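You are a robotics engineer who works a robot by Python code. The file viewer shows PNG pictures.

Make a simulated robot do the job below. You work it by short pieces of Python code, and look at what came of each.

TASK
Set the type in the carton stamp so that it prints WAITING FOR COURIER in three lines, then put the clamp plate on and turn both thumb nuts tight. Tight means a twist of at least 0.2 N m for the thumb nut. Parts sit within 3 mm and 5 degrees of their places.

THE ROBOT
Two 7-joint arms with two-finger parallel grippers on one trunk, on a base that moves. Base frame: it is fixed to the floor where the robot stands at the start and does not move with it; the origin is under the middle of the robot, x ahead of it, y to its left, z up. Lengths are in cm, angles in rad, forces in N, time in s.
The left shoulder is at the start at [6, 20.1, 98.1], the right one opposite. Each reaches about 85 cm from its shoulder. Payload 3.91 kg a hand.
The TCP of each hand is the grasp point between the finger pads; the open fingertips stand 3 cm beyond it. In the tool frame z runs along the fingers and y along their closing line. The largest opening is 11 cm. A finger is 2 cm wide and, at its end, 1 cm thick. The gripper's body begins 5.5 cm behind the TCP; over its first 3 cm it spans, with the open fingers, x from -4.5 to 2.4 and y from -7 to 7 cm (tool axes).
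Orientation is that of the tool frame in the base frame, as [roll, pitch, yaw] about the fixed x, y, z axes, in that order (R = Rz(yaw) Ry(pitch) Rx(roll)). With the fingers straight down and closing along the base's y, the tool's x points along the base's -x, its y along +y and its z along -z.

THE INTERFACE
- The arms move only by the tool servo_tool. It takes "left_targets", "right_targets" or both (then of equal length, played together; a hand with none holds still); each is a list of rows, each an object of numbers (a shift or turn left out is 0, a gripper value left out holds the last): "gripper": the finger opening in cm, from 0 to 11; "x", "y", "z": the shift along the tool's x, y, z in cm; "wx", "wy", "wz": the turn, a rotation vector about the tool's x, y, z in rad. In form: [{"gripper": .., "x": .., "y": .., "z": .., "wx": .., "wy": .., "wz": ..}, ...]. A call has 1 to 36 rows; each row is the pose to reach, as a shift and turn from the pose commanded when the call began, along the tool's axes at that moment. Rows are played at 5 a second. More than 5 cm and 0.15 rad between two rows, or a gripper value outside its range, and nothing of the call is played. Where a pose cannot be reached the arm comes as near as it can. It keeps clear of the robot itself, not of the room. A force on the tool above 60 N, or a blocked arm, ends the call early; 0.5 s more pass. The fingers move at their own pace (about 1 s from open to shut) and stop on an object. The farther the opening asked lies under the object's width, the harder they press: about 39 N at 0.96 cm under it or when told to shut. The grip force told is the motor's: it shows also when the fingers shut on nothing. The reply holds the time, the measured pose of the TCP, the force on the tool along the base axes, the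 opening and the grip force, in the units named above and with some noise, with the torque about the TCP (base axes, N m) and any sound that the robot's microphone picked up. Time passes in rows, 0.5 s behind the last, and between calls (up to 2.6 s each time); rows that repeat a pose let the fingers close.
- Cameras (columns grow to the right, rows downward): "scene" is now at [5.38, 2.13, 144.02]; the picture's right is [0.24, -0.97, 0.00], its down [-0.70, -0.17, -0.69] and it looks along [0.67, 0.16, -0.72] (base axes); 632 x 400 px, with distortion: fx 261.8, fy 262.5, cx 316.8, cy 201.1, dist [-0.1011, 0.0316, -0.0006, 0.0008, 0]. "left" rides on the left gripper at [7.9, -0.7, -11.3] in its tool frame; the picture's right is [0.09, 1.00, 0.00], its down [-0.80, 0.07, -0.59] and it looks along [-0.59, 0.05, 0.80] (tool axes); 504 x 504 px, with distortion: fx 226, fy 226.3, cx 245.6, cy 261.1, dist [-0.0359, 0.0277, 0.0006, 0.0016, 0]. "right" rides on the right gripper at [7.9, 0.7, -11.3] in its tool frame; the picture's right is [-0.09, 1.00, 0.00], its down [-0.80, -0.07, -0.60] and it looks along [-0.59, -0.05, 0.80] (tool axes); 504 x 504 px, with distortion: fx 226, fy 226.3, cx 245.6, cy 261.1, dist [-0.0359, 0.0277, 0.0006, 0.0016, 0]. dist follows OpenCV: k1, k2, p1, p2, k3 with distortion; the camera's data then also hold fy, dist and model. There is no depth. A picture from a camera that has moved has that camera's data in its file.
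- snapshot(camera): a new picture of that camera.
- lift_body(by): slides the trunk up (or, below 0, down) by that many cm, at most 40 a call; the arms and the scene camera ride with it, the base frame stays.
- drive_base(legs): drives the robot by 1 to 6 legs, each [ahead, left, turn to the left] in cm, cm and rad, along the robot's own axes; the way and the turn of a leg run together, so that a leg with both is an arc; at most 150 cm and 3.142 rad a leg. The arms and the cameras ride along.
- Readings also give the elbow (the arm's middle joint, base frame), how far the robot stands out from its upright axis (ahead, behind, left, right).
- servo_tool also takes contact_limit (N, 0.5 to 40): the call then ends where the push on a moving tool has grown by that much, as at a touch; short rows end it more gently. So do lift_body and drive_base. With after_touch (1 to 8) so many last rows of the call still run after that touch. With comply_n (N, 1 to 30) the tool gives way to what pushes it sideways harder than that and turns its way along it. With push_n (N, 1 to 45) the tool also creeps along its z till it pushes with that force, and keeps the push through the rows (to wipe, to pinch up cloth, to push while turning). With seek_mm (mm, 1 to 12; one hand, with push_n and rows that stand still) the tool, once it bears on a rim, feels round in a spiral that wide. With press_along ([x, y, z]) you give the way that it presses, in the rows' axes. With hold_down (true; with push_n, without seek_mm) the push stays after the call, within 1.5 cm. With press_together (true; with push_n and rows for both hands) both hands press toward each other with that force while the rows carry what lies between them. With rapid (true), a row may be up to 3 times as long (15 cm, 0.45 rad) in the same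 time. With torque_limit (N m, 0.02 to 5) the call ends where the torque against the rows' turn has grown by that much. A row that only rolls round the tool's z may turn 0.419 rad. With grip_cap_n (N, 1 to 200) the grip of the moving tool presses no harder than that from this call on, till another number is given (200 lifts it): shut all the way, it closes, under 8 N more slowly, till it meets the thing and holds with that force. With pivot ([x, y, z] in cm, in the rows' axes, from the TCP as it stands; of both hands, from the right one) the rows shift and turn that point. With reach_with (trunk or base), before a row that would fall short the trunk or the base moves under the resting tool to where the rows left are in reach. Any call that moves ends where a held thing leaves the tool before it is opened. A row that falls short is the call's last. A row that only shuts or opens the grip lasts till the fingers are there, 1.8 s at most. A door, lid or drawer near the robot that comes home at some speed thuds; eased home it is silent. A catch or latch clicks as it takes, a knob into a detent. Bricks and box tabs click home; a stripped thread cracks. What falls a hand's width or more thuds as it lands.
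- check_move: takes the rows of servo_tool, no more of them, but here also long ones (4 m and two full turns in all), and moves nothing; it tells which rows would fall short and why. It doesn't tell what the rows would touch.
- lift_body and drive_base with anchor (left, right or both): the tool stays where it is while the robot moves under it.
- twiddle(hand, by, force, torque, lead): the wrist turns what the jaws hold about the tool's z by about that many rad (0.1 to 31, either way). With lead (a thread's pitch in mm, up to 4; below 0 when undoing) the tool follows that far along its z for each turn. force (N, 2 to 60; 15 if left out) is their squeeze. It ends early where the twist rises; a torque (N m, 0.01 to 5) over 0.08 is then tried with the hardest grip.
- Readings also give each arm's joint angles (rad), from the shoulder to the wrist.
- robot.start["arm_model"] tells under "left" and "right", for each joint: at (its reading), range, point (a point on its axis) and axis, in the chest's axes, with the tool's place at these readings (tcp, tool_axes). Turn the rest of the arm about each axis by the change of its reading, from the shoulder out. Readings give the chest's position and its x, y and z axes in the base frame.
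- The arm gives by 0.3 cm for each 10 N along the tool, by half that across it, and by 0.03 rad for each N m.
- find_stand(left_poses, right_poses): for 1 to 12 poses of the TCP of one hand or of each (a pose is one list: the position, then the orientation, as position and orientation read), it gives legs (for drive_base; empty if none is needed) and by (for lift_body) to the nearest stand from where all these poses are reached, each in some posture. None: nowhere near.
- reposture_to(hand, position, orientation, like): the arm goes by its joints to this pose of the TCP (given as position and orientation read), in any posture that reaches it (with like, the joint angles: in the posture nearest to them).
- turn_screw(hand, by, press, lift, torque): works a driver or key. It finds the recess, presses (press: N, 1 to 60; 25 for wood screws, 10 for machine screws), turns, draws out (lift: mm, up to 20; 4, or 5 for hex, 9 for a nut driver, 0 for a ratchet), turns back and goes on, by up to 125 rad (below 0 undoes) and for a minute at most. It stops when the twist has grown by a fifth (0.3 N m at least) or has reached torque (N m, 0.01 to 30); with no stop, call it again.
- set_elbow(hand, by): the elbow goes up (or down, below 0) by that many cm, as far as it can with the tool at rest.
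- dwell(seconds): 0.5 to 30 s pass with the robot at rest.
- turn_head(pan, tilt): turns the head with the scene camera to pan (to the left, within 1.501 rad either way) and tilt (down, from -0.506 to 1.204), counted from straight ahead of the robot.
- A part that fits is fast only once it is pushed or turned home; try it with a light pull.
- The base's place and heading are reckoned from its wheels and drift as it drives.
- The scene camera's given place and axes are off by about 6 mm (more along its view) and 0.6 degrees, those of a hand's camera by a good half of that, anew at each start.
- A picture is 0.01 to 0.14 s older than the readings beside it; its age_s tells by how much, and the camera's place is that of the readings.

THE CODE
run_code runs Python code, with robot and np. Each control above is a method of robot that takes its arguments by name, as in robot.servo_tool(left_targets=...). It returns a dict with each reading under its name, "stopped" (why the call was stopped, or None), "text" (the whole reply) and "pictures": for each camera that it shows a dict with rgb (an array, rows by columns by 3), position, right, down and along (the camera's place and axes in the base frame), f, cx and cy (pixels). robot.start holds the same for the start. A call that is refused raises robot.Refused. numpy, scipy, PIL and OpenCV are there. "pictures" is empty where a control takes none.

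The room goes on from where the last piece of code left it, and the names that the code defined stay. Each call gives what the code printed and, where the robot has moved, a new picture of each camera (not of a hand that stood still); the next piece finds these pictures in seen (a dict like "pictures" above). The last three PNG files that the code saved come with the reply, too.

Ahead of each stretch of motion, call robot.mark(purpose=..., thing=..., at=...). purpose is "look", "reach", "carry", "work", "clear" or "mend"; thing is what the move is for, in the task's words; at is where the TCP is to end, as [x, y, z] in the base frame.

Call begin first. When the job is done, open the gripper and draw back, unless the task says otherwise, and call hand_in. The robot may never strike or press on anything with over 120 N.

Request:
begin()

```text
The code runs in /workdir/runs/start0.
clock: 0.0
left_position: [38.26, 35.17, 112.87]
left_orientation: [-3.14, -0.001, 3.141]
left_force: [0.8, 0.2, -0.2]
left_torque: [-0.04, -0.01, 0.01]
left_grip_width: 11.0
left_finger_force: 0.1
left_joint angles: [0.08, 0.038, 0.021, 1.388, -0.353, 1.686, -0.105]
left_elbow: [7.17, 31.79, 129.82]
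right_position: [37.78, 0.45, 118.22]
right_orientation: [3.141, -0.001, -3.14]
right_force: [0.1, 0.7, -0.1]
right_torque: [0.01, -0.01, -0.03]
right_grip_width: 11.02
right_finger_force: 0.1
right_joint angles: [-0.833, 0.445, -0.038, 1.105, -0.234, 1.84, 0.761]
right_elbow: [15.84, -20.29, 130.56]
trunk travel left (down, up): [-42.5, 16.5]
robot x, y, heading: [0.09, -0.14, -0.003]
stands out: [43.0, 28.7, 42.2, 29.8]
chest position: [0.08, 0.03, 98.12]
chest axes: [[1.0, 0.0, -0.0013], [0.0, 1.0, -0.0008], [0.0013, 0.0008, 1.0]]
head pan, tilt: [0.241, 0.808]
at 0 s; pictures: scene, right, left
```

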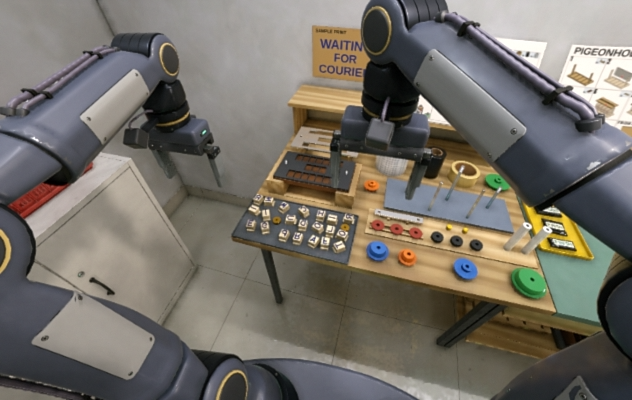

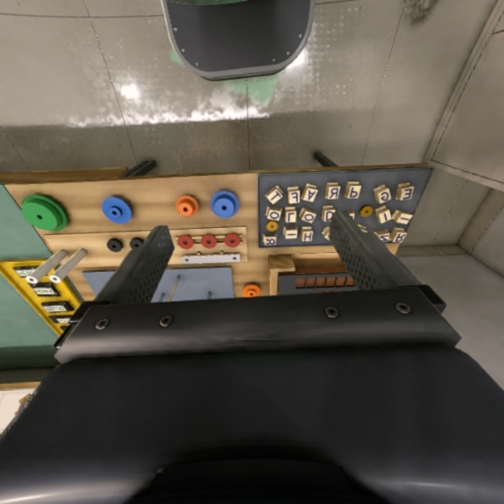

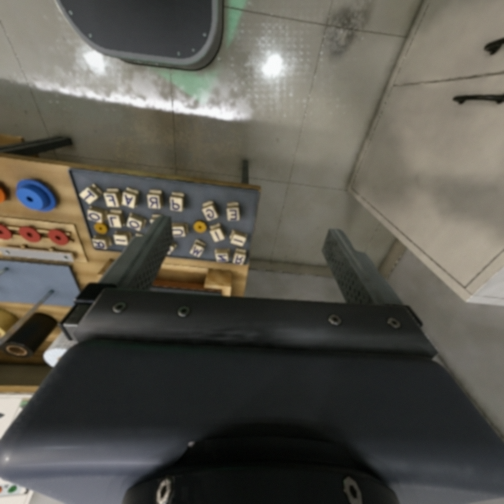

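```python
import numpy as np, cv2
from PIL import Image
print(robot.start.keys())
for k,v in robot.start['pictures'].items():
    print(k,{a:b for a,b in v.items() if a!='rgb'})
print(robot.start['arm_model'])
def crop(p,x0,y0,x1,y1,s,name):
    im=Image.fromarray(p['rgb']).crop((x0,y0,x1,y1)).resize(((x1-x0)*s,(y1-y0)*s),Image.BICUBIC); im.save(name)
P0=robot.start['pictures']
crop(P0['scene'],220,100,400,280,6,'a.png')
crop(P0['right'],240,150,450,310,6,'b.png')
crop(P0['left'],60,150,270,310,6,'c.png')
```

```text
dict_keys(['stopped', 'text', 'clock', 'left_position', 'left_orientation', 'left_force', 'left_torque', 'left_grip_width', 'left_finger_force', 'left_joint angles', 'left_elbow', 'right_position', 'right_orientation', 'right_force', 'right_torque', 'right_grip_width', 'right_finger_force', 'right_joint angles', 'right_elbow', 'trunk travel left (down, up)', 'robot x, y, heading', 'stands out', 'chest position', 'chest axes', 'head pan, tilt', 'pictures', 'arm_model'])
scene {'position': array([  5.38,   2.13, 144.02]), 'right': array([ 2.384e-01, -9.712e-01,  4.000e-04]), 'down': array([-0.7029, -0.1729, -0.69  ]), 'along': array([ 0.6701,  0.1642, -0.7239]), 'f': 261.8, 'cx': 316.8, 'cy': 201.1, 'fy': 262.5, 'dist': array([-0.1011,  0.0316, -0.0006,  0.0008,  0.    ]), 'model': 'radial', 'age_s': 0.019}
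right {'position': array([ 29.83,   1.01, 129.39]), 'right': array([8.560e-02, 9.963e-01, 8.000e-04]), 'down': array([ 0.8015, -0.0693,  0.5939]), 'along': array([ 0.5918, -0.0502, -0.8045]), 'f': 226.0, 'cx': 245.6, 'cy': 261.1, 'fy': 226.3, 'dist': array([-0.0359,  0.0277,  0.0006,  0.0016,  0.    ]), 'model': 'radial', 'age_s': 0.041}
left {'position': array([ 30.51,  34.49, 124.02]), 'right': array([-8.640e-02,  9.962e-01, -4.000e-04]), 'down': array([0.8017, 0.0697, 0.5937]), 'along': array([ 0.5915,  0.0509, -0.8046]), 'f': 226.0, 'cx': 245.6, 'cy': 261.1, 'fy': 226.3, 'dist': array([-0.0359,  0.0277,  0.0006,  0.0016,  0.    ]), 'model': 'radial', 'age_s': 0.027}
{'left': {'at': [0.08029, 0.0377, 0.02129, 1.38841, -0.35256, 1.68616, -0.10542], 'range': [[-2.25147, 2.25147], [-1.46608, 2.05949], [-2.56563, 2.56563], [0.03491, 2.6529], [-2.86234, 2.86234], [-2.00713, 2.00713], [-3.00197, 3.00197]], 'point': [[5.89, 14.56, -15.08], [5.87, 20.06, 0.05], [6.24, 23.56, 9.56], [7.1, 31.72, 31.75], [16.96, 32.76, 32.92], [37.91, 34.97, 35.4], [37.92, 34.98, 28.4]], 'axis': [[-0.0012, 0.3422, 0.9397], [-0.0797, 0.9366, -0.3412], [-0.0363, -0.3448, -0.938], [-0.0585, 0.9377, -0.3424], [-0.9877, -0.1043, -0.1169], [-0.1051, 0.9945, 0.0006], [-0.0017, -0.0008, 1.0]], 'slides': [False, False, False, False, False, False, False], 'tcp': [37.95, 34.99, 14.9], 'tool_axes': [[-1.0, 0.0, -0.0017], [0.0, 1.0, 0.0008], [0.0017, 0.0008, -1.0]]}, 'right': {'at': [-0.83252, 0.44471, -0.03787, 1.10514, -0.23457, 1.8394, 0.76166], 'range': [[-2.25147, 2.25147], [-1.46608, 2.05949], [-2.56563, 2.56563], [0.03491, 2.6529], [-2.86234, 2.86234], [-2.00713, 2.00713], [-3.00197, 3.00197]], 'point': [[5.89, -14.69, -15.1], [5.87, -20.22, 0.01], [8.79, -20.33, 9.72], [15.61, -20.6, 32.38], [22.57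, -13.96, 35.04], [37.37, 0.15, 40.71], [37.38, 0.16, 33.71]], 'axis': [[0.0012, 0.3436, -0.9391], [-0.7399, 0.6321, 0.2303], [0.2882, -0.0115, 0.9575], [-0.7163, 0.661, 0.2235], [0.6972, 0.6652, 0.2671], [-0.6903, 0.7236, -0.0004], [0.0016, 0.001, -1.0]], 'slides': [False, False, False, False, False, False, False], 'tcp': [37.4, 0.17, 20.21], 'tool_axes': [[-1.0, -0.0002, -0.0016], [-0.0002, 1.0, 0.001], [0.0016, 0.001, -1.0]]}}
at 0 s; pictures: a.png, b.png, c.png
```

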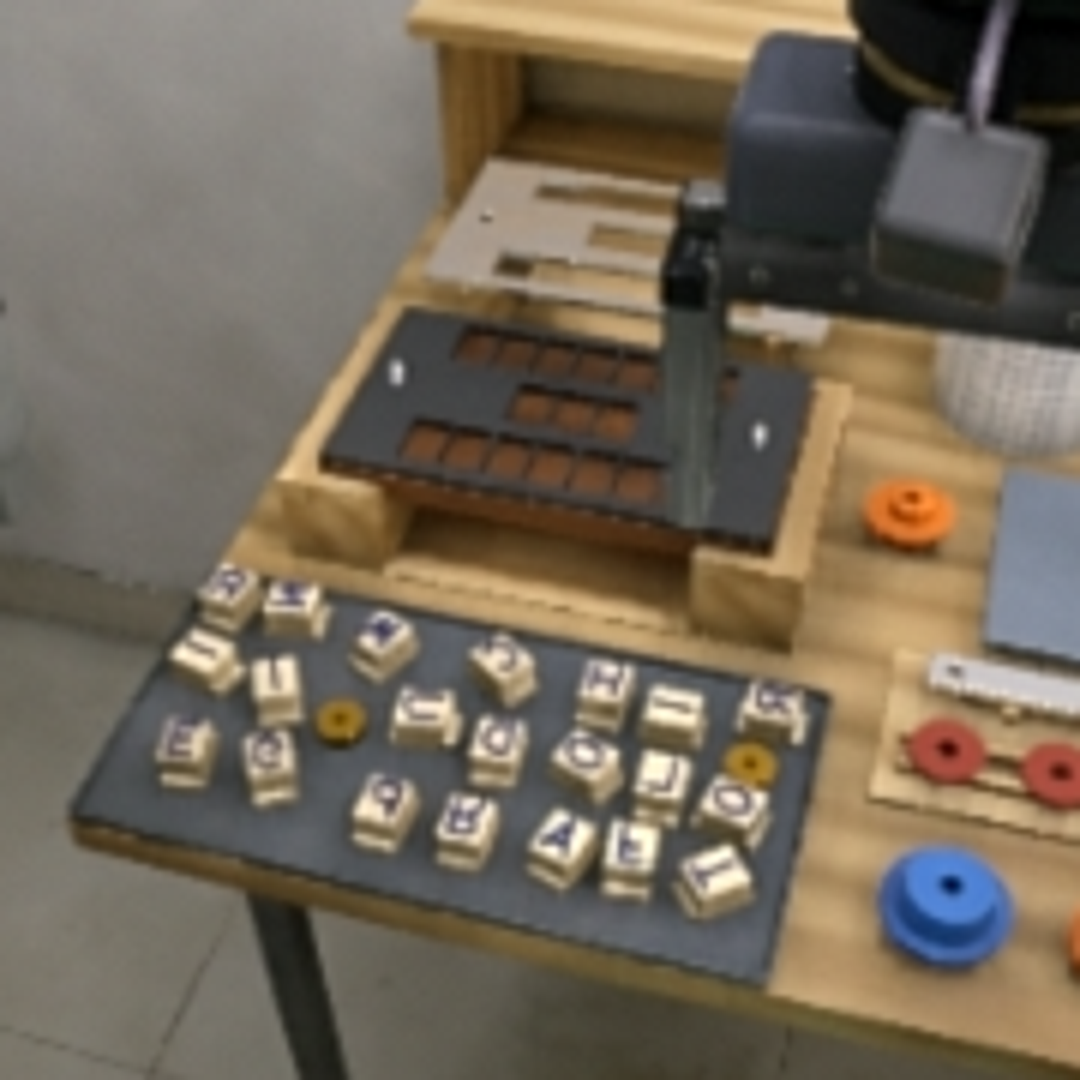

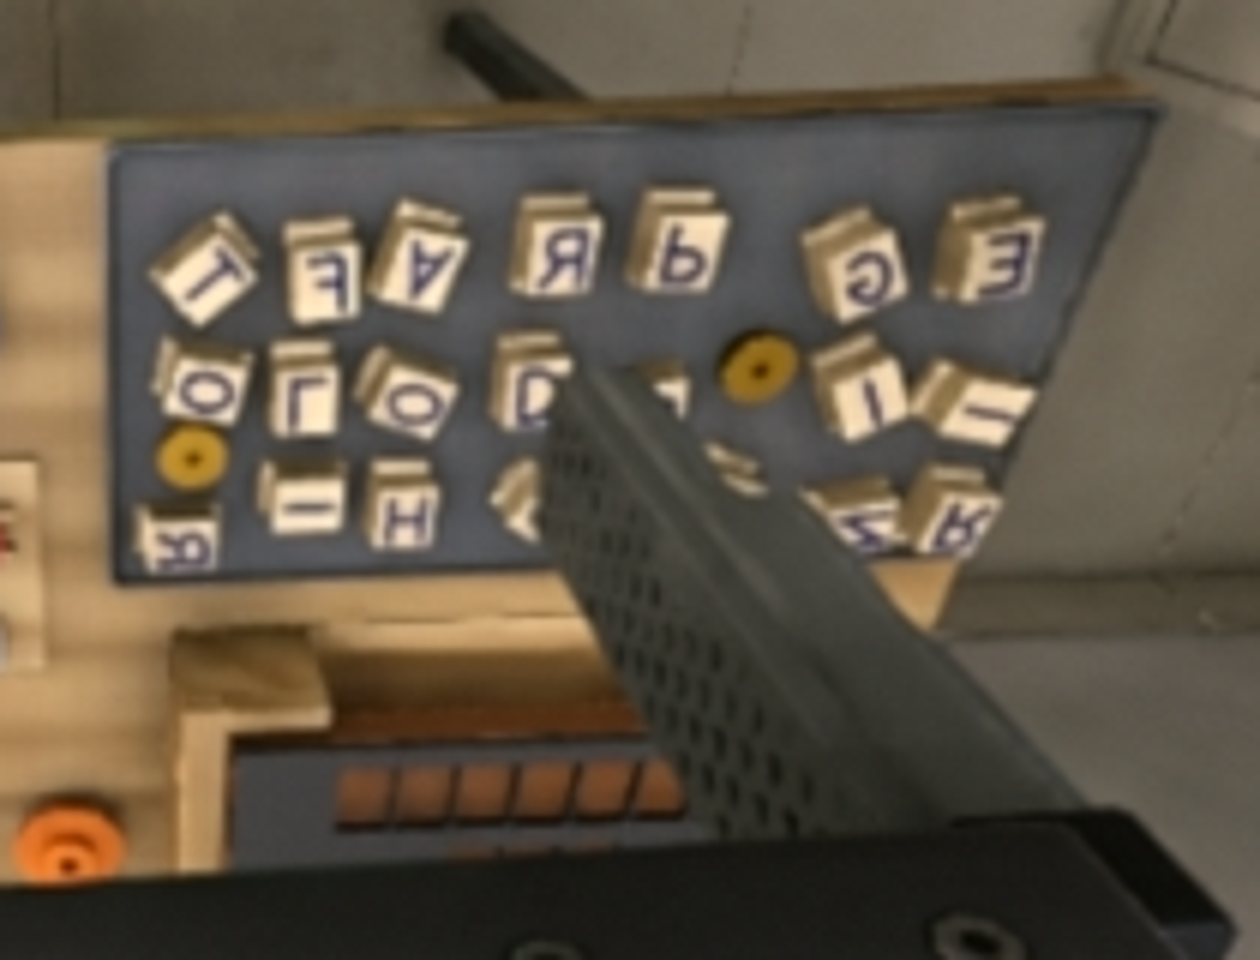

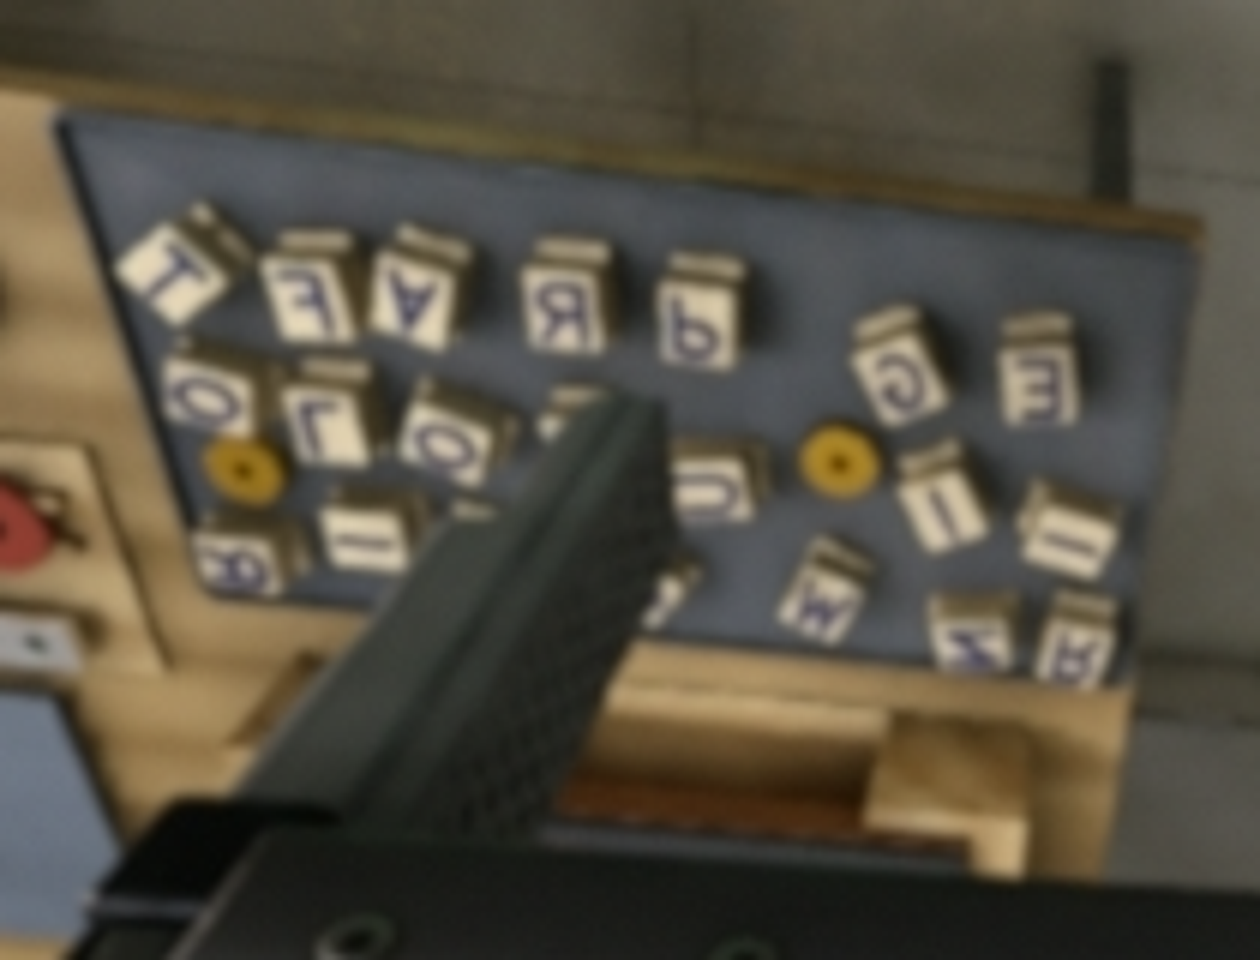

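```python
from scipy.spatial.transform import Rotation as Rot
from scipy.optimize import least_squares
def Kof(p): return np.array([[p['f'],0,p['cx']],[0,p['fy'],p['cy']],[0,0,1.]])
def Rcam(p):
    M=np.array([p['right'],p['down'],p['along']],float)
    U,_,Vt=np.linalg.svd(M); return U@Vt
def proj(p,X):
    X=np.atleast_2d(np.array(X,float)); c=(X-p['position'])@Rcam(p).T
    x=c[:,0]/c[:,2]; y=c[:,1]/c[:,2]; k1,k2,p1,p2,k3=p['dist']; r2=x*x+y*y
    d=1+k1*r2+k2*r2*r2+k3*r2**3
    xd=x*d+2*p1*x*y+p2*(r2+2*x*x); yd=y*d+p1*(r2+2*y*y)+2*p2*x*y
    return np.stack([p['f']*xd+p['cx'],p['fy']*yd+p['cy']],1)
def ray(p,uv):
    uv=np.array(uv,float).reshape(-1,1,2)
    n=cv2.undistortPointsIter(uv,Kof(p),np.array(p['dist'],float),None,None,(3,50,1e-9)).reshape(-1,2)
    d=np.c_[n,np.ones(len(n))]@Rcam(p); return d/np.linalg.norm(d,axis=1)[:,None]
def onz(p,uv,z):
    d=ray(p,uv); t=(z-p['position'][2])/d[:,2]; return p['position']+d*t[:,None]
def tri(obs):
    A=np.zeros((3,3)); b=np.zeros(3)
    for p,uv in obs:
        d=ray(p,uv)[0]; M=np.eye(3)-np.outer(d,d); A+=M; b+=M@p['position']
    X=np.linalg.solve(A,b)
    return X,[np.round(proj(p,X)[0]-uv,1) for p,uv in obs]
def ortho(p,x0,x1,y0,y1,z,s=30,img=None):
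    # picture: up = +x, right = -y
    H=int((x1-x0)*s); W=int((y1-y0)*s)
    xs=x1-(np.arange(H)+.5)/s; ys=y1-(np.arange(W)+.5)/s
    XX,YY=np.meshgrid(xs,ys,indexing='ij')
    uv=proj(p,np.c_[XX.ravel(),YY.ravel(),np.full(XX.size,z)]).astype(np.float32)
    return cv2.remap(p['rgb'] if img is None else img,uv[:,0].reshape(H,W),uv[:,1].reshape(H,W),cv2.INTER_CUBIC)
def un(x,y,x0,y0,s): return np.array([x0+(x+.5)/s-.5,y0+(y+.5)/s-.5])
S,Rr,L=P0['scene'],P0['right'],P0['left']
a=lambda x,y:(S,un(x,y,220,100,6)); b=lambda x,y:(Rr,un(x,y,240,150,6)); c=lambda x,y:(L,un(x,y,60,150,6))
print('nut1',tri([a(340,718),b(760,370),c(840,462)]))
print('nut2',tri([a(752,763),b(193,458),c(241,470)]))
print('matcorner',tri([a(768,980),b(112,148),c(58,115)]))
print('matcorner2',tri([a(72,815),b(1163,105),c(1200,245)]))
print('matcorner3',tri([a(830,692),b(115,582),c(208,598)]))
print('A',tri([a(558,835),b(428,268),c(415,300)]))
print('E',tri([a(183,738),b(1003,260),c(1040,390)]))
print('cradle top corner',tri([a(797,583),b(178,712)]))
print('stamp corner',tri([a(772,542),b(233,748)]))
crop(P0['scene'],290,10,460,120,6,'a.png')
```

```text
nut1 (array([53.48021412, 26.81105929, 81.0954909 ]), [array([ 0.6, -1.1]), array([-0. , -0.3]), array([ 0.7, -1.4])])
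nut2 (array([55.56376178,  5.28901187, 81.10132063]), [array([ 1. , -0.7]), array([0.8, 0.1]), array([ 0.4, -1.4])])
matcorner (array([43.76520814,  2.61845497, 80.21741131]), [array([ 0.5, -0.4]), array([0.4, 1.3]), array([-0.1, -2.3])])
matcorner2 (array([45.0130688 , 38.62282875, 80.09574442]), [array([-0.1, -1.7]), array([-1.8, -0.5]), array([ 0.8, -1.7])])
matcorner3 (array([61.5909589 ,  2.0037495 , 80.61169776]), [array([ 1.1, -0.5]), array([1.2, 0.5]), array([ 0.2, -1.6])])
A (array([48.07244969, 13.5764784 , 82.32616202]), [array([ 0.9, -0.8]), array([0.5, 0.3]), array([ 0.6, -1.8])])
E (array([49.41228562, 33.74542461, 82.3332659 ]), [array([ 0.5, -1.3]), array([-0.6,  0.2]), array([ 0.8, -2.2])])
cradle top corner (array([68.57211203,  4.71062859, 80.88987731]), [array([1.4, 0.5]), array([1.8, 0.1])])
stamp corner (array([68.51539485,  6.62874592, 83.75108716]), [array([0.7, 0.4]), array([1. , 0.2])])
at 0 s; pictures: a.png
```

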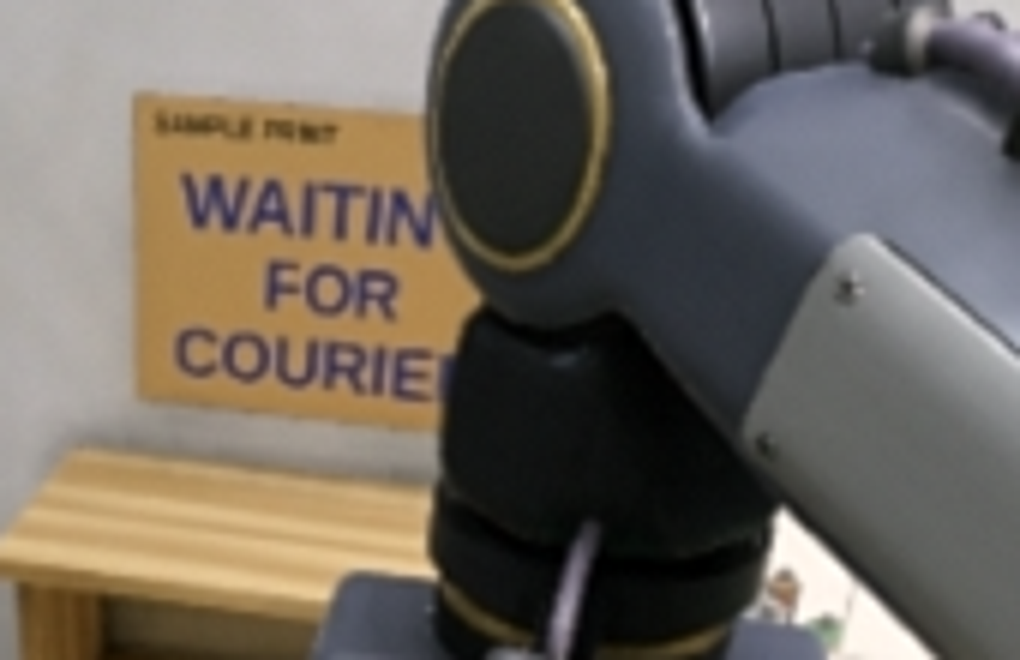

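```python
def snap(cam,n=1):
    ps=[robot.snapshot(camera=cam)['pictures'][cam] for i in range(n)]
    p=dict(ps[0]); 
    p['rgb']=np.clip(np.mean([q['rgb'].astype(float) for q in ps],0)+.5,0,255).astype(np.uint8)
    for k in ('position','right','down','along'): p[k]=np.mean([q[k] for q in ps],0)
    return p
S=snap('scene',6); Rr=snap('right',6); L=snap('left',6)
print(S['position'],Rr['position'],L['position'])
def grid(im,x0,x1,y0,y1,s,step=5):
    im=np.ascontiguousarray(im).copy()
    for x in np.arange(np.ceil(x0/step)*step,x1,step):
        r=int((x1-x)*s); cv2.line(im,(0,r),(12,r),(255,0,0),1); cv2.putText(im,'%g'%x,(14,r+4),0,.45,(255,0,0),1)
    for y in np.arange(np.ceil(y0/step)*step,y1,step):
        cc=int((y1-y)*s); cv2.line(im,(cc,0),(cc,12),(255,0,0),1); cv2.putText(im,'%g'%y,(cc-8,26),0,.45,(255,0,0),1)
    return im
def so(p,x0,x1,y0,y1,z,s,name,step=5):
    Image.fromarray(grid(ortho(p,x0,x1,y0,y1,z,s),x0,x1,y0,y1,s,step)).save(name)
so(S,40,105,-5,45,84,18,'a.png')
so(Rr,42,66,0,42,82.4,28,'b.png')
so(L,42,66,0,42,82.4,28,'c.png')
```

```text
[  5.38   2.13 144.02] [ 29.83   1.01 129.39] [ 30.51  34.49 124.02]
at 0 s; pictures: a.png, b.png, c.png
```

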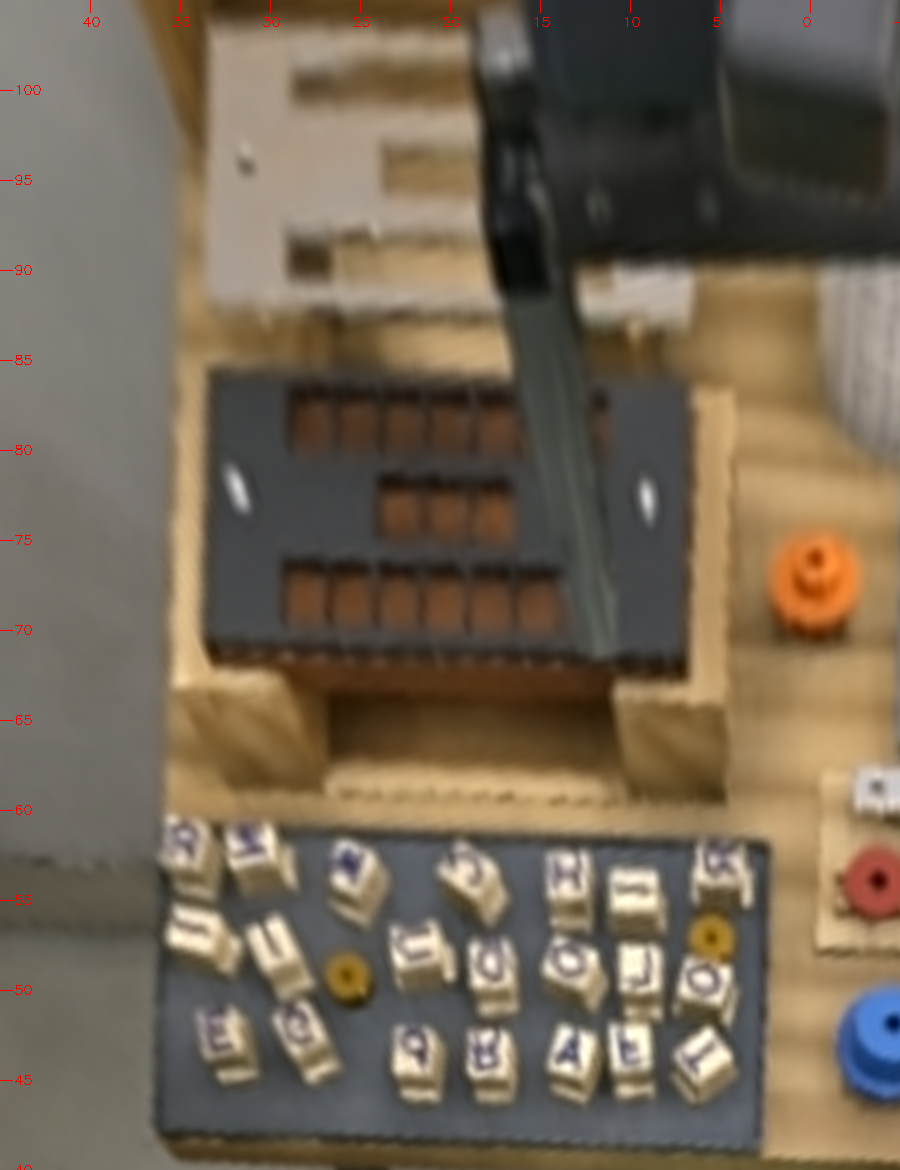

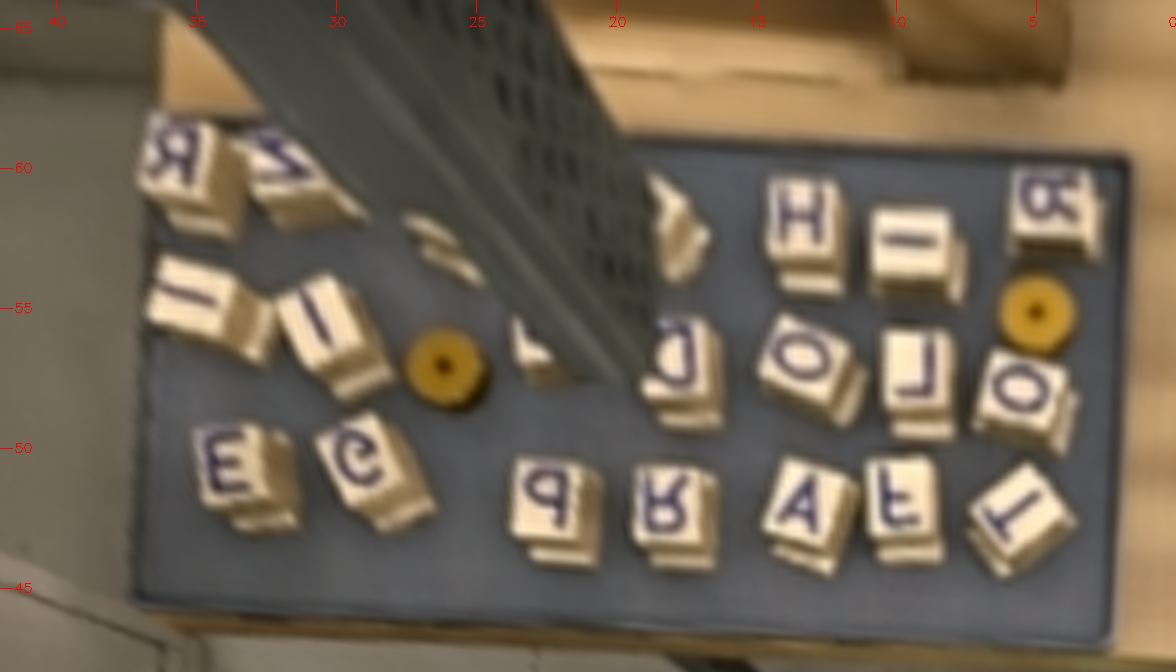

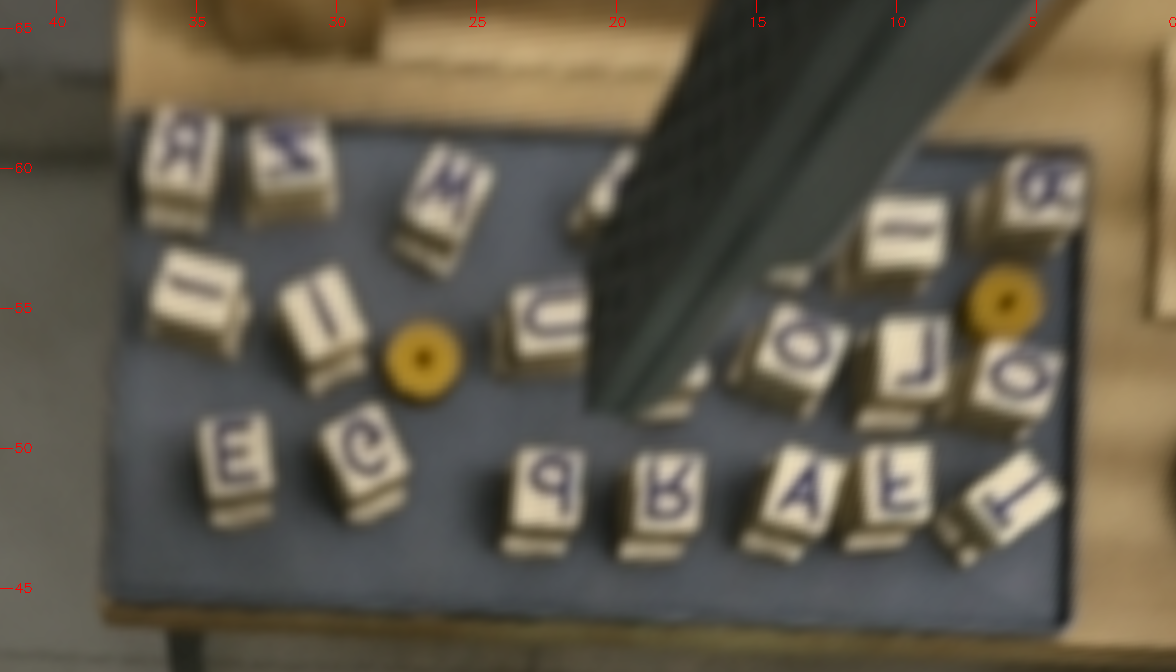

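```python
print('cabinet',onz(S,[(197,267),(165,340)],0), onz(L,[(348,190),(468,303)],0))
print('leg',onz(S,[(279,302),(441,343)],0), onz(Rr,[(316,152),(153,162)],0),onz(L,[(246,160),(70,142)],0))
print('base front', onz(Rr,[(240,79),(200,72),(285,68)],20), onz(L,[(170,68),(215,50)],20))
print(tri([(Rr,(186,61)),(L,(87,33))]))
so(S,-20,140,-80,110,0,5,'a.png',10)
so(Rr,-10,100,-70,90,0,6,'b.png',10)
Image.fromarray(S['rgb']).resize((632*2,800),Image.BICUBIC).save('c.png')
```

```text
cabinet [[65.43775001 94.19287982  0.        ]
 [22.08226124 88.25436975  0.        ]] [[ 67.76503103  94.8341608    0.        ]
 [147.37585996 221.36145392   0.        ]]
leg [[ 57.54642664  36.82048947   0.        ]
 [ 55.69492089 -51.72050545   0.        ]] [[ 56.90562644  36.04528997   0.        ]
 [ 54.19037811 -51.44431966   0.        ]] [[ 57.21114201  36.92239664   0.        ]
 [ 56.14296171 -50.89804696   0.        ]]
base front [[ 24.39614315  -0.66651812  20.        ]
 [ 21.06976633 -15.41624904  20.        ]
 [ 22.72396388  16.30237969  20.        ]] [[24.80985765  7.00495069 20.        ]
 [18.82653006 22.84750212 20.        ]]
(array([ 18.03859856, -20.50325048,  16.72752395]), [array([0.6, 2.7]), array([-1.2, -3.6])])
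at 0 s; pictures: a.png, b.png, c.png
```

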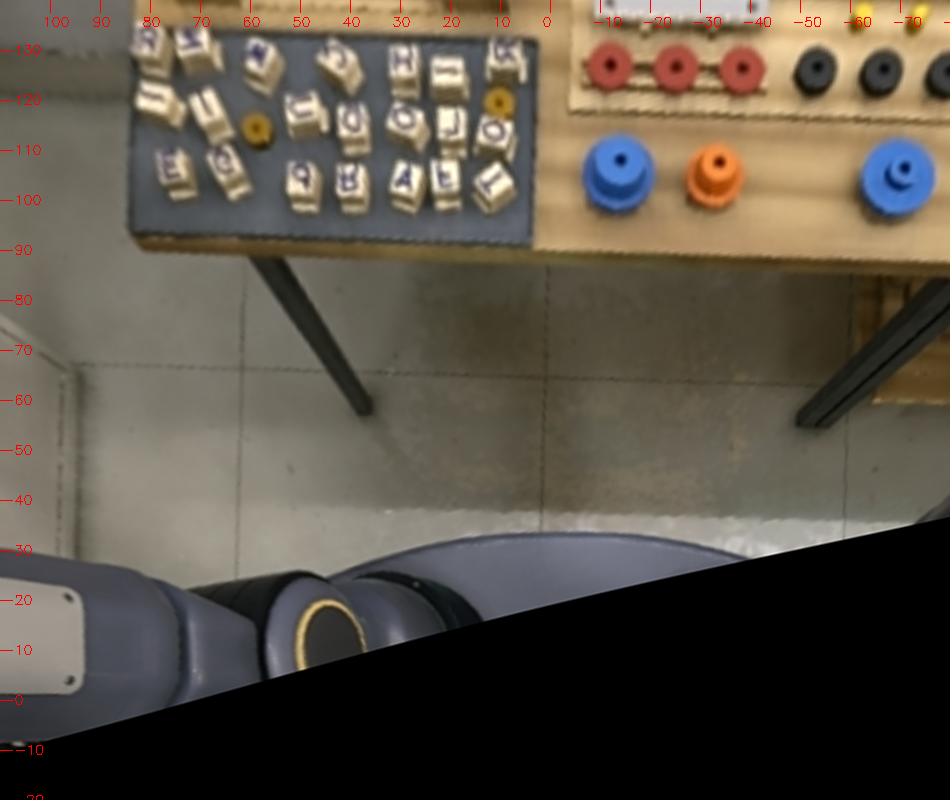

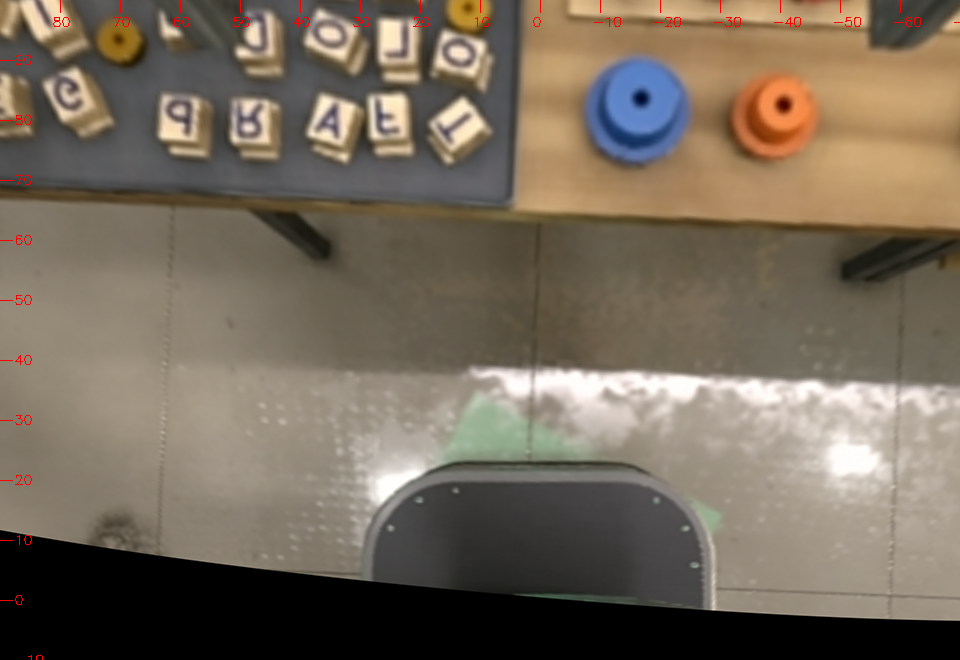

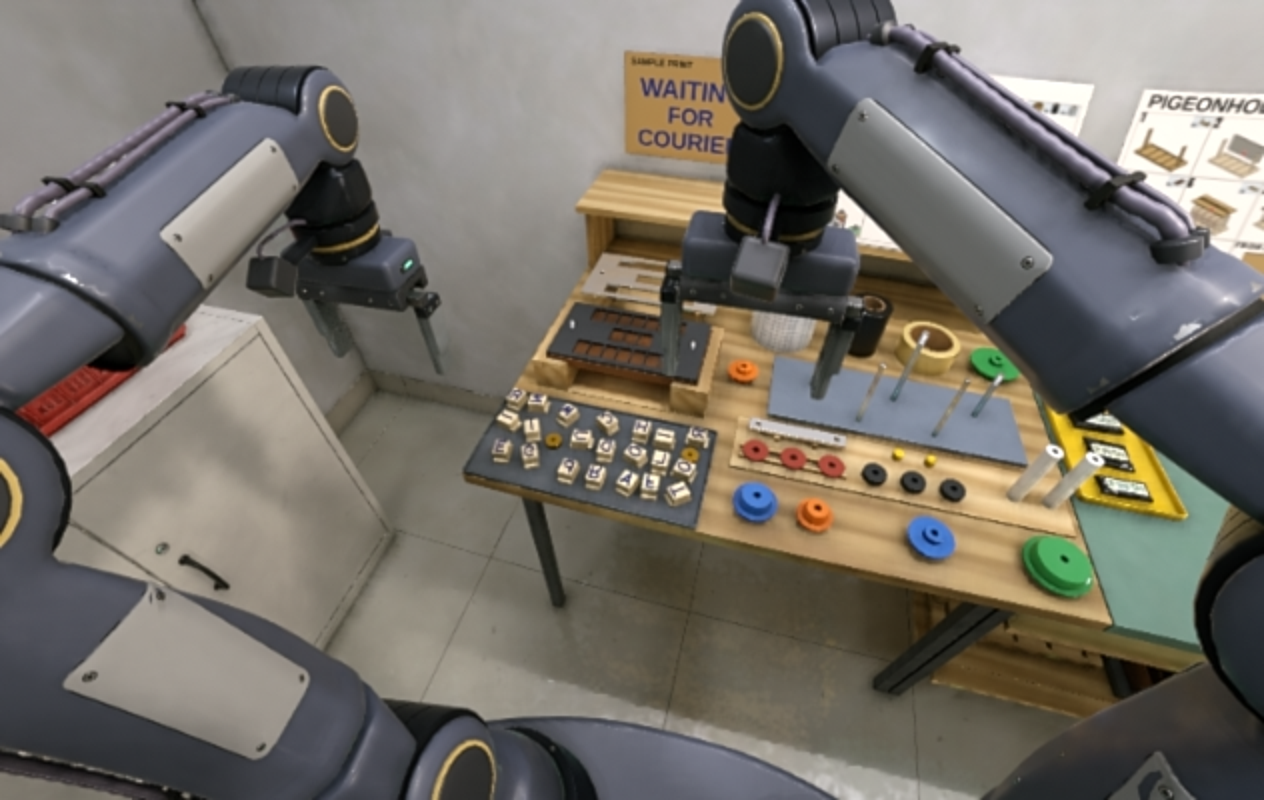

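```python
AM=robot.start['arm_model']
def fk(q,hand='right',full=False):
    m=AM[hand]; R=np.eye(3); t=np.zeros(3); pts=[]
    for i in range(7):
        ax=np.array(m['axis'][i]); ax/=np.linalg.norm(ax); p=np.array(m['point'][i])
        pts.append(R@p+t)
        Ri=Rot.from_rotvec(ax*(q[i]-m['at'][i])).as_matrix()
        t=R@(p-Ri@p)+t; R=R@Ri
    T=np.array(m['tool_axes']).T
    if full: return R@np.array(m['tcp'])+t, R@T, np.array(pts)
    return R@np.array(m['tcp'])+t, R@T
def Rdown(psi):
    # psi: turn about base z from the start attitude (camera towards the robot)
    return Rot.from_euler('z',psi).as_matrix()@np.diag([-1.,1,-1])
def eul(R): return Rot.from_matrix(R).as_euler('xyz')
def pose(p,psi): return [float(v) for v in p]+[float(v) for v in eul(Rdown(psi))]
h=np.pi/2
for psi in (h,-h):
    ps=[pose([81,28,89],psi),pose([81,12,89],psi),pose([48,5,84],psi),pose([50,34,84],psi),pose([60,36,84],psi)]
    print(psi,robot.find_stand(right_poses=ps))
    print(psi,robot.find_stand(right_poses=ps+[pose([90,20,88],psi)]))
    print(psi,robot.find_stand(right_poses=ps+[pose([94,20,88],psi)]))
# stamp height
print(tri([a(772,542),b(233,748)]), tri([a(797,583),b(178,712)]))
crop(S,260,110,370,210,10,'a.png')
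```

```text
1.5707963267948966 {'stopped': None, 'text': 'legs: [[22.5, 37.5, 0.0]]\nby: 10.0', 'legs': [[22.5, 37.5, 0.0]], 'by': 10.0, 'pictures': {}}
1.5707963267948966 {'stopped': None, 'text': 'legs: [[37.5, 7.5, 0.0], [0.0, 0.0, 0.524]]\nby: -10.0', 'legs': [[37.5, 7.5, 0.0], [0.0, 0.0, 0.524]], 'by': -10.0, 'pictures': {}}
1.5707963267948966 {'stopped': None, 'text': 'legs: [[37.5, 7.5, 0.0], [0.0, 0.0, 0.524]]\nby: -10.0', 'legs': [[37.5, 7.5, 0.0], [0.0, 0.0, 0.524]], 'by': -10.0, 'pictures': {}}
-1.5707963267948966 {'stopped': None, 'text': 'legs: [[22.5, 37.5, 0.0]]\nby: 10.0', 'legs': [[22.5, 37.5, 0.0]], 'by': 10.0, 'pictures': {}}
-1.5707963267948966 {'stopped': None, 'text': 'legs: [[37.5, 7.5, 0.0], [0.0, 0.0, 0.524]]\nby: -10.0', 'legs': [[37.5, 7.5, 0.0], [0.0, 0.0, 0.524]], 'by': -10.0, 'pictures': {}}
-1.5707963267948966 {'stopped': None, 'text': 'legs: [[37.5, 7.5, 0.0], [0.0, 0.0, 0.524]]\nby: -10.0', 'legs': [[37.5, 7.5, 0.0], [0.0, 0.0, 0.524]], 'by': -10.0, 'pictures': {}}
(array([68.51539485,  6.62874592, 83.75108716]), [array([0.7, 0.4]), array([1. , 0.2])]) (array([68.57211203,  4.71062859, 80.88987731]), [array([1.4, 0.5]), array([1.8, 0.1])])
at 0 s; pictures: scene, a.png
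```

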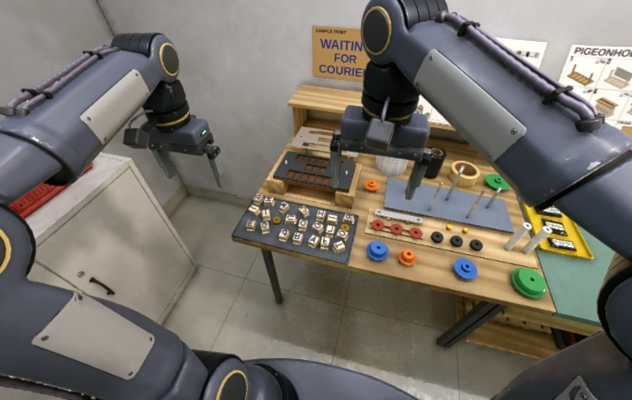

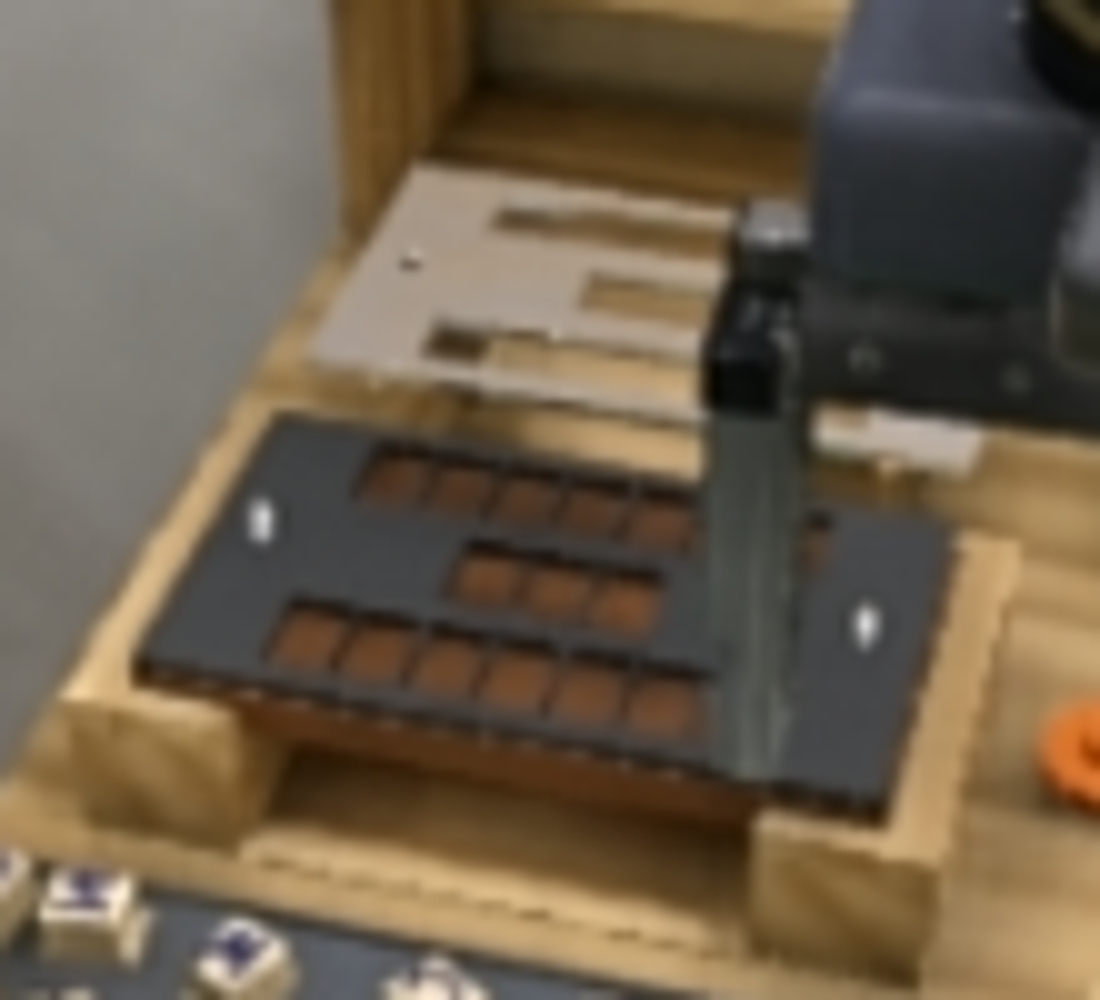

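```python
RNG=np.array(AM['right']['range'])
def ik(p,R,q0,hand='right',w=0.02):
    rg=np.array(AM[hand]['range'])
    def f(q):
        pp,RR=fk(q,hand); return np.r_[(pp-p),20*Rot.from_matrix(RR@R.T).as_rotvec(),w*(q-q0)]
    r=least_squares(f,np.clip(q0,rg[:,0]+.02,rg[:,1]-.02),bounds=(rg[:,0]+.01,rg[:,1]-.01))
    return r.x,np.linalg.norm(r.fun[:6])
q0=np.array(robot.start['right_joint angles'])
for st in [(18,30,0),(18,30,8),(22,32,8)]:
    ch=np.array([st[0],st[1],98.1+st[2]]); print('stand',st)
    for p,psi in [((78,27,91),h),((78,11,91),h),((78,27,91),-h),((68,11,91),-h),((48,5,84),0),((48,10,84),h),((48,10,84),-h),((49,34,84),h),((49,34,84),-h),((60,36,84),h),((59,4,84),0),((91,19,89),h)]:
        q,e=ik(np.array(p)-ch,Rdown(psi),q0)
        print(p,round(psi,2),np.round(q,2),round(e,2),np.round(fk(q,full=True)[2][3]+ch))
```

```text
stand (18, 30, 0)
(78, 27, 91) 1.57 [-0.28  1.03  0.19  0.91 -0.5   1.38 -1.04] 0.0 [ 52.  11. 117.]
(78, 11, 91) 1.57 [-0.01  0.84  0.19  1.08 -0.5   1.32 -1.28] 0.0 [ 49.   2. 119.]
(78, 27, 91) -1.57 [-0.52  1.04 -0.36  0.91 -0.02  1.33  1.89] 0.0 [ 49.  18. 119.]
(68, 11, 91) -1.57 [-0.5   0.62 -0.54  1.56 -0.05  1.04  1.64] 0.0 [ 41.   9. 127.]
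(48, 5, 84) 0 [-0.26  0.2  -0.38  2.34 -0.48  0.62  0.28] 0.0 [ 30.   0. 130.]
(48, 10, 84) 1.57 [-0.14  0.25 -0.04  2.36 -0.58  0.65 -0.99] 0.0 [ 32.  -0. 129.]
(48, 10, 84) -1.57 [-0.78  0.33 -0.77  2.36 -0.22  0.57  1.8 ] 0.0 [ 32.   6. 131.]
(49, 34, 84) 1.57 [-0.51  0.74  0.34  1.99 -0.66  0.83 -0.23] 0.0 [ 44.  12. 125.]
(49, 34, 84) -1.57 [-1.26  0.81 -0.61  1.99  0.26  0.72  2.1 ] 0.0 [ 31.  24. 128.]
(60, 36, 84) 1.57 [-0.43  0.9   0.3   1.61 -0.63  0.99 -0.48] 0.0 [ 48.  13. 122.]
(59, 4, 84) 0 [-0.11  0.44 -0.24  1.96 -0.37  0.75  0.16] 0.0 [ 38.   1. 127.]
(91, 19, 89) 1.57 [-0.18  1.44  0.29  0.04 -0.64  1.63 -1.42] 2.61 [ 57.  14. 104.]
stand (18, 30, 8)
(78, 27, 91) 1.57 [-0.23  1.12  0.2   1.   -0.55  1.21 -1.  ] 0.0 [ 53.  11. 122.]
(78, 11, 91) 1.57 [ 0.05  0.94  0.2   1.16 -0.57  1.15 -1.23] 0.0 [ 51.   2. 124.]
(78, 27, 91) -1.57 [-0.5   1.14 -0.39  1.    0.02  1.14  1.87] 0.0 [ 51.  19. 124.]
(68, 11, 91) -1.57 [-0.45  0.77 -0.56  1.64  0.04  0.83  1.57] 0.0 [ 45.  11. 133.]
(48, 5, 84) 0 [-0.11  0.51 -0.36  2.37 -0.66  0.28  0.43] 0.0 [ 40.   1. 134.]
(48, 10, 84) 1.57 [ 0.03  0.55  0.02  2.38 -1.07  0.41 -0.55] 0.0 [ 41.  -1. 133.]
(48, 10, 84) -1.57 [-0.58  0.67 -0.68  2.38  0.25  0.22  1.34] 0.0 [ 41.  12. 135.]
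(49, 34, 84) 1.57 [-0.5   0.94  0.27  2.01 -0.88  0.65 -0.06] 0.0 [ 48.  15. 129.]
(49, 34, 84) -1.57 [-1.18  1.02 -0.55  2.01  0.48  0.51  1.92] 0.0 [ 35.  29. 132.]
(60, 36, 84) 1.57 [-0.4   1.06  0.27  1.63 -0.75  0.83 -0.4 ] 0.0 [ 51.  15. 126.]
(59, 4, 84) 0 [ 0.02  0.64 -0.19  1.98 -0.49  0.52  0.25] 0.0 [ 44.   0. 132.]
(91, 19, 89) 1.57 [-0.14  1.55  0.23  0.04 -0.58  1.53 -1.42] 1.99 [ 57.  14. 108.]
stand (22, 32, 8)
(78, 27, 91) 1.57 [-0.18  0.99  0.23  1.25 -0.6   1.11 -0.93] 0.0 [ 56.  10. 125.]
(78, 11, 91) 1.57 [ 0.11  0.83  0.21  1.37 -0.59  1.06 -1.21] 0.0 [ 53.   1. 127.]
(78, 27, 91) -1.57 [-0.56  1.03 -0.45  1.25  0.06  1.02  1.83] 0.0 [ 52.  20. 128.]
(68, 11, 91) -1.57 [-0.48  0.68 -0.61  1.8   0.02  0.76  1.53] 0.0 [ 47.  12. 134.]
(48, 5, 84) 0 [-0.1   0.45 -0.48  2.48 -0.75  0.19  0.4 ] 0.0 [ 43.   3. 135.]
(48, 10, 84) 1.57 [ 0.02  0.49 -0.1   2.51 -1.23  0.32 -0.47] 0.0 [ 44.   1. 134.]
(48, 10, 84) -1.57 [-0.51  0.61 -0.7   2.51  0.23  0.12  1.26] 0.0 [ 45.  11. 135.]
(49, 34, 84) 1.57 [-0.55  0.89  0.25  2.16 -0.95  0.57  0.08] 0.0 [ 50.  17. 131.]
(49, 34, 84) -1.57 [-1.24  0.98 -0.55  2.16  0.56  0.42  1.87] 0.0 [ 37.  30. 133.]
(60, 36, 84) 1.57 [-0.4   0.99  0.27  1.81 -0.81  0.75 -0.29] 0.0 [ 54.  16. 127.]
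(59, 4, 84) 0 [ 0.06  0.56 -0.23  2.11 -0.53  0.45  0.23] 0.0 [ 46.   1. 133.]
(91, 19, 89) 1.57 [-0.11  1.36  0.07  0.41 -0.42  1.43 -1.37] 0.0 [ 61.  13. 114.]
at 0 s; pictures: none, as the robot has not moved
```

```python
robot.mark(purpose='reach',thing='type and carton stamp',at=[57.8,30.5,118.2])
r=robot.drive_base(legs=[[20,30,0]]); print(r['text'])
r=robot.turn_head(pan=-0.2,tilt=0.95); print(r['text'])
S1=snap('scene',6); R1=snap('right',6); L1=snap('left',6)
so(S1,42,105,-5,45,86.5,18,'a.png')
so(R1,42,105,-5,45,86.5,18,'b.png')
so(L1,42,105,-5,45,86.5,18,'c.png')
```

```text
clock: 2.4
left_position: [57.91, 65.68, 112.88]
left_orientation: [-3.14, 0.0, -3.14]
left_force: [0.8, -0.9, -0.2]
left_torque: [0.0, -0.05, 0.0]
left_grip_width: 11.0
left_finger_force: 0.0
left_joint angles: [0.079, 0.037, 0.023, 1.389, -0.353, 1.689, -0.103]
left_elbow: [27.06, 62.41, 129.92]
right_position: [57.47, 30.78, 118.36]
right_orientation: [3.141, -0.001, -3.138]
right_force: [0.8, -0.2, 0.2]
right_torque: [0.02, -0.02, 0.03]
right_grip_width: 11.02
right_finger_force: 0.1
right_joint angles: [-0.833, 0.442, -0.038, 1.105, -0.234, 1.841, 0.761]
right_elbow: [35.75, 10.13, 130.43]
trunk travel left (down, up): [-42.5, 16.5]
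robot x, y, heading: [19.58, 30.51, 0.001]
stands out: [42.9, 28.7, 42.0, 29.9]
chest position: [20.01, 30.52, 98.18]
chest axes: [[1.0, 0.0019, -0.0009], [-0.0019, 1.0, -0.0001], [0.0009, 0.0001, 1.0]]
head pan, tilt: [0.241, 0.808]
clock: 3.7
left_position: [58.08, 65.75, 112.9]
left_orientation: [-3.139, -0.001, -3.14]
left_force: [-0.1, -0.2, -0.3]
left_torque: [-0.02, -0.04, -0.01]
left_grip_width: 11.0
left_finger_force: 0.0
left_joint angles: [0.08, 0.038, 0.023, 1.388, -0.353, 1.688, -0.105]
left_elbow: [27.24, 62.35, 129.89]
right_position: [57.56, 30.98, 118.27]
right_orientation: [-3.141, -0.001, -3.138]
right_force: [-0.3, 0.3, 0.5]
right_torque: [0.01, 0.01, -0.02]
right_grip_width: 11.02
right_finger_force: 0.1
right_joint angles: [-0.833, 0.445, -0.038, 1.103, -0.234, 1.843, 0.761]
right_elbow: [35.67, 10.2, 130.56]
trunk travel left (down, up): [-42.5, 16.5]
robot x, y, heading: [19.57, 30.5, 0.001]
stands out: [43.0, 28.7, 42.1, 29.8]
chest position: [20.04, 30.57, 98.18]
chest axes: [[1.0, 0.0019, -0.0013], [-0.0019, 1.0, -0.0008], [0.0013, 0.0008, 1.0]]
head pan, tilt: [-0.201, 0.948]
at 4 s; pictures: scene, right, left, a.png, b.png, c.png
```

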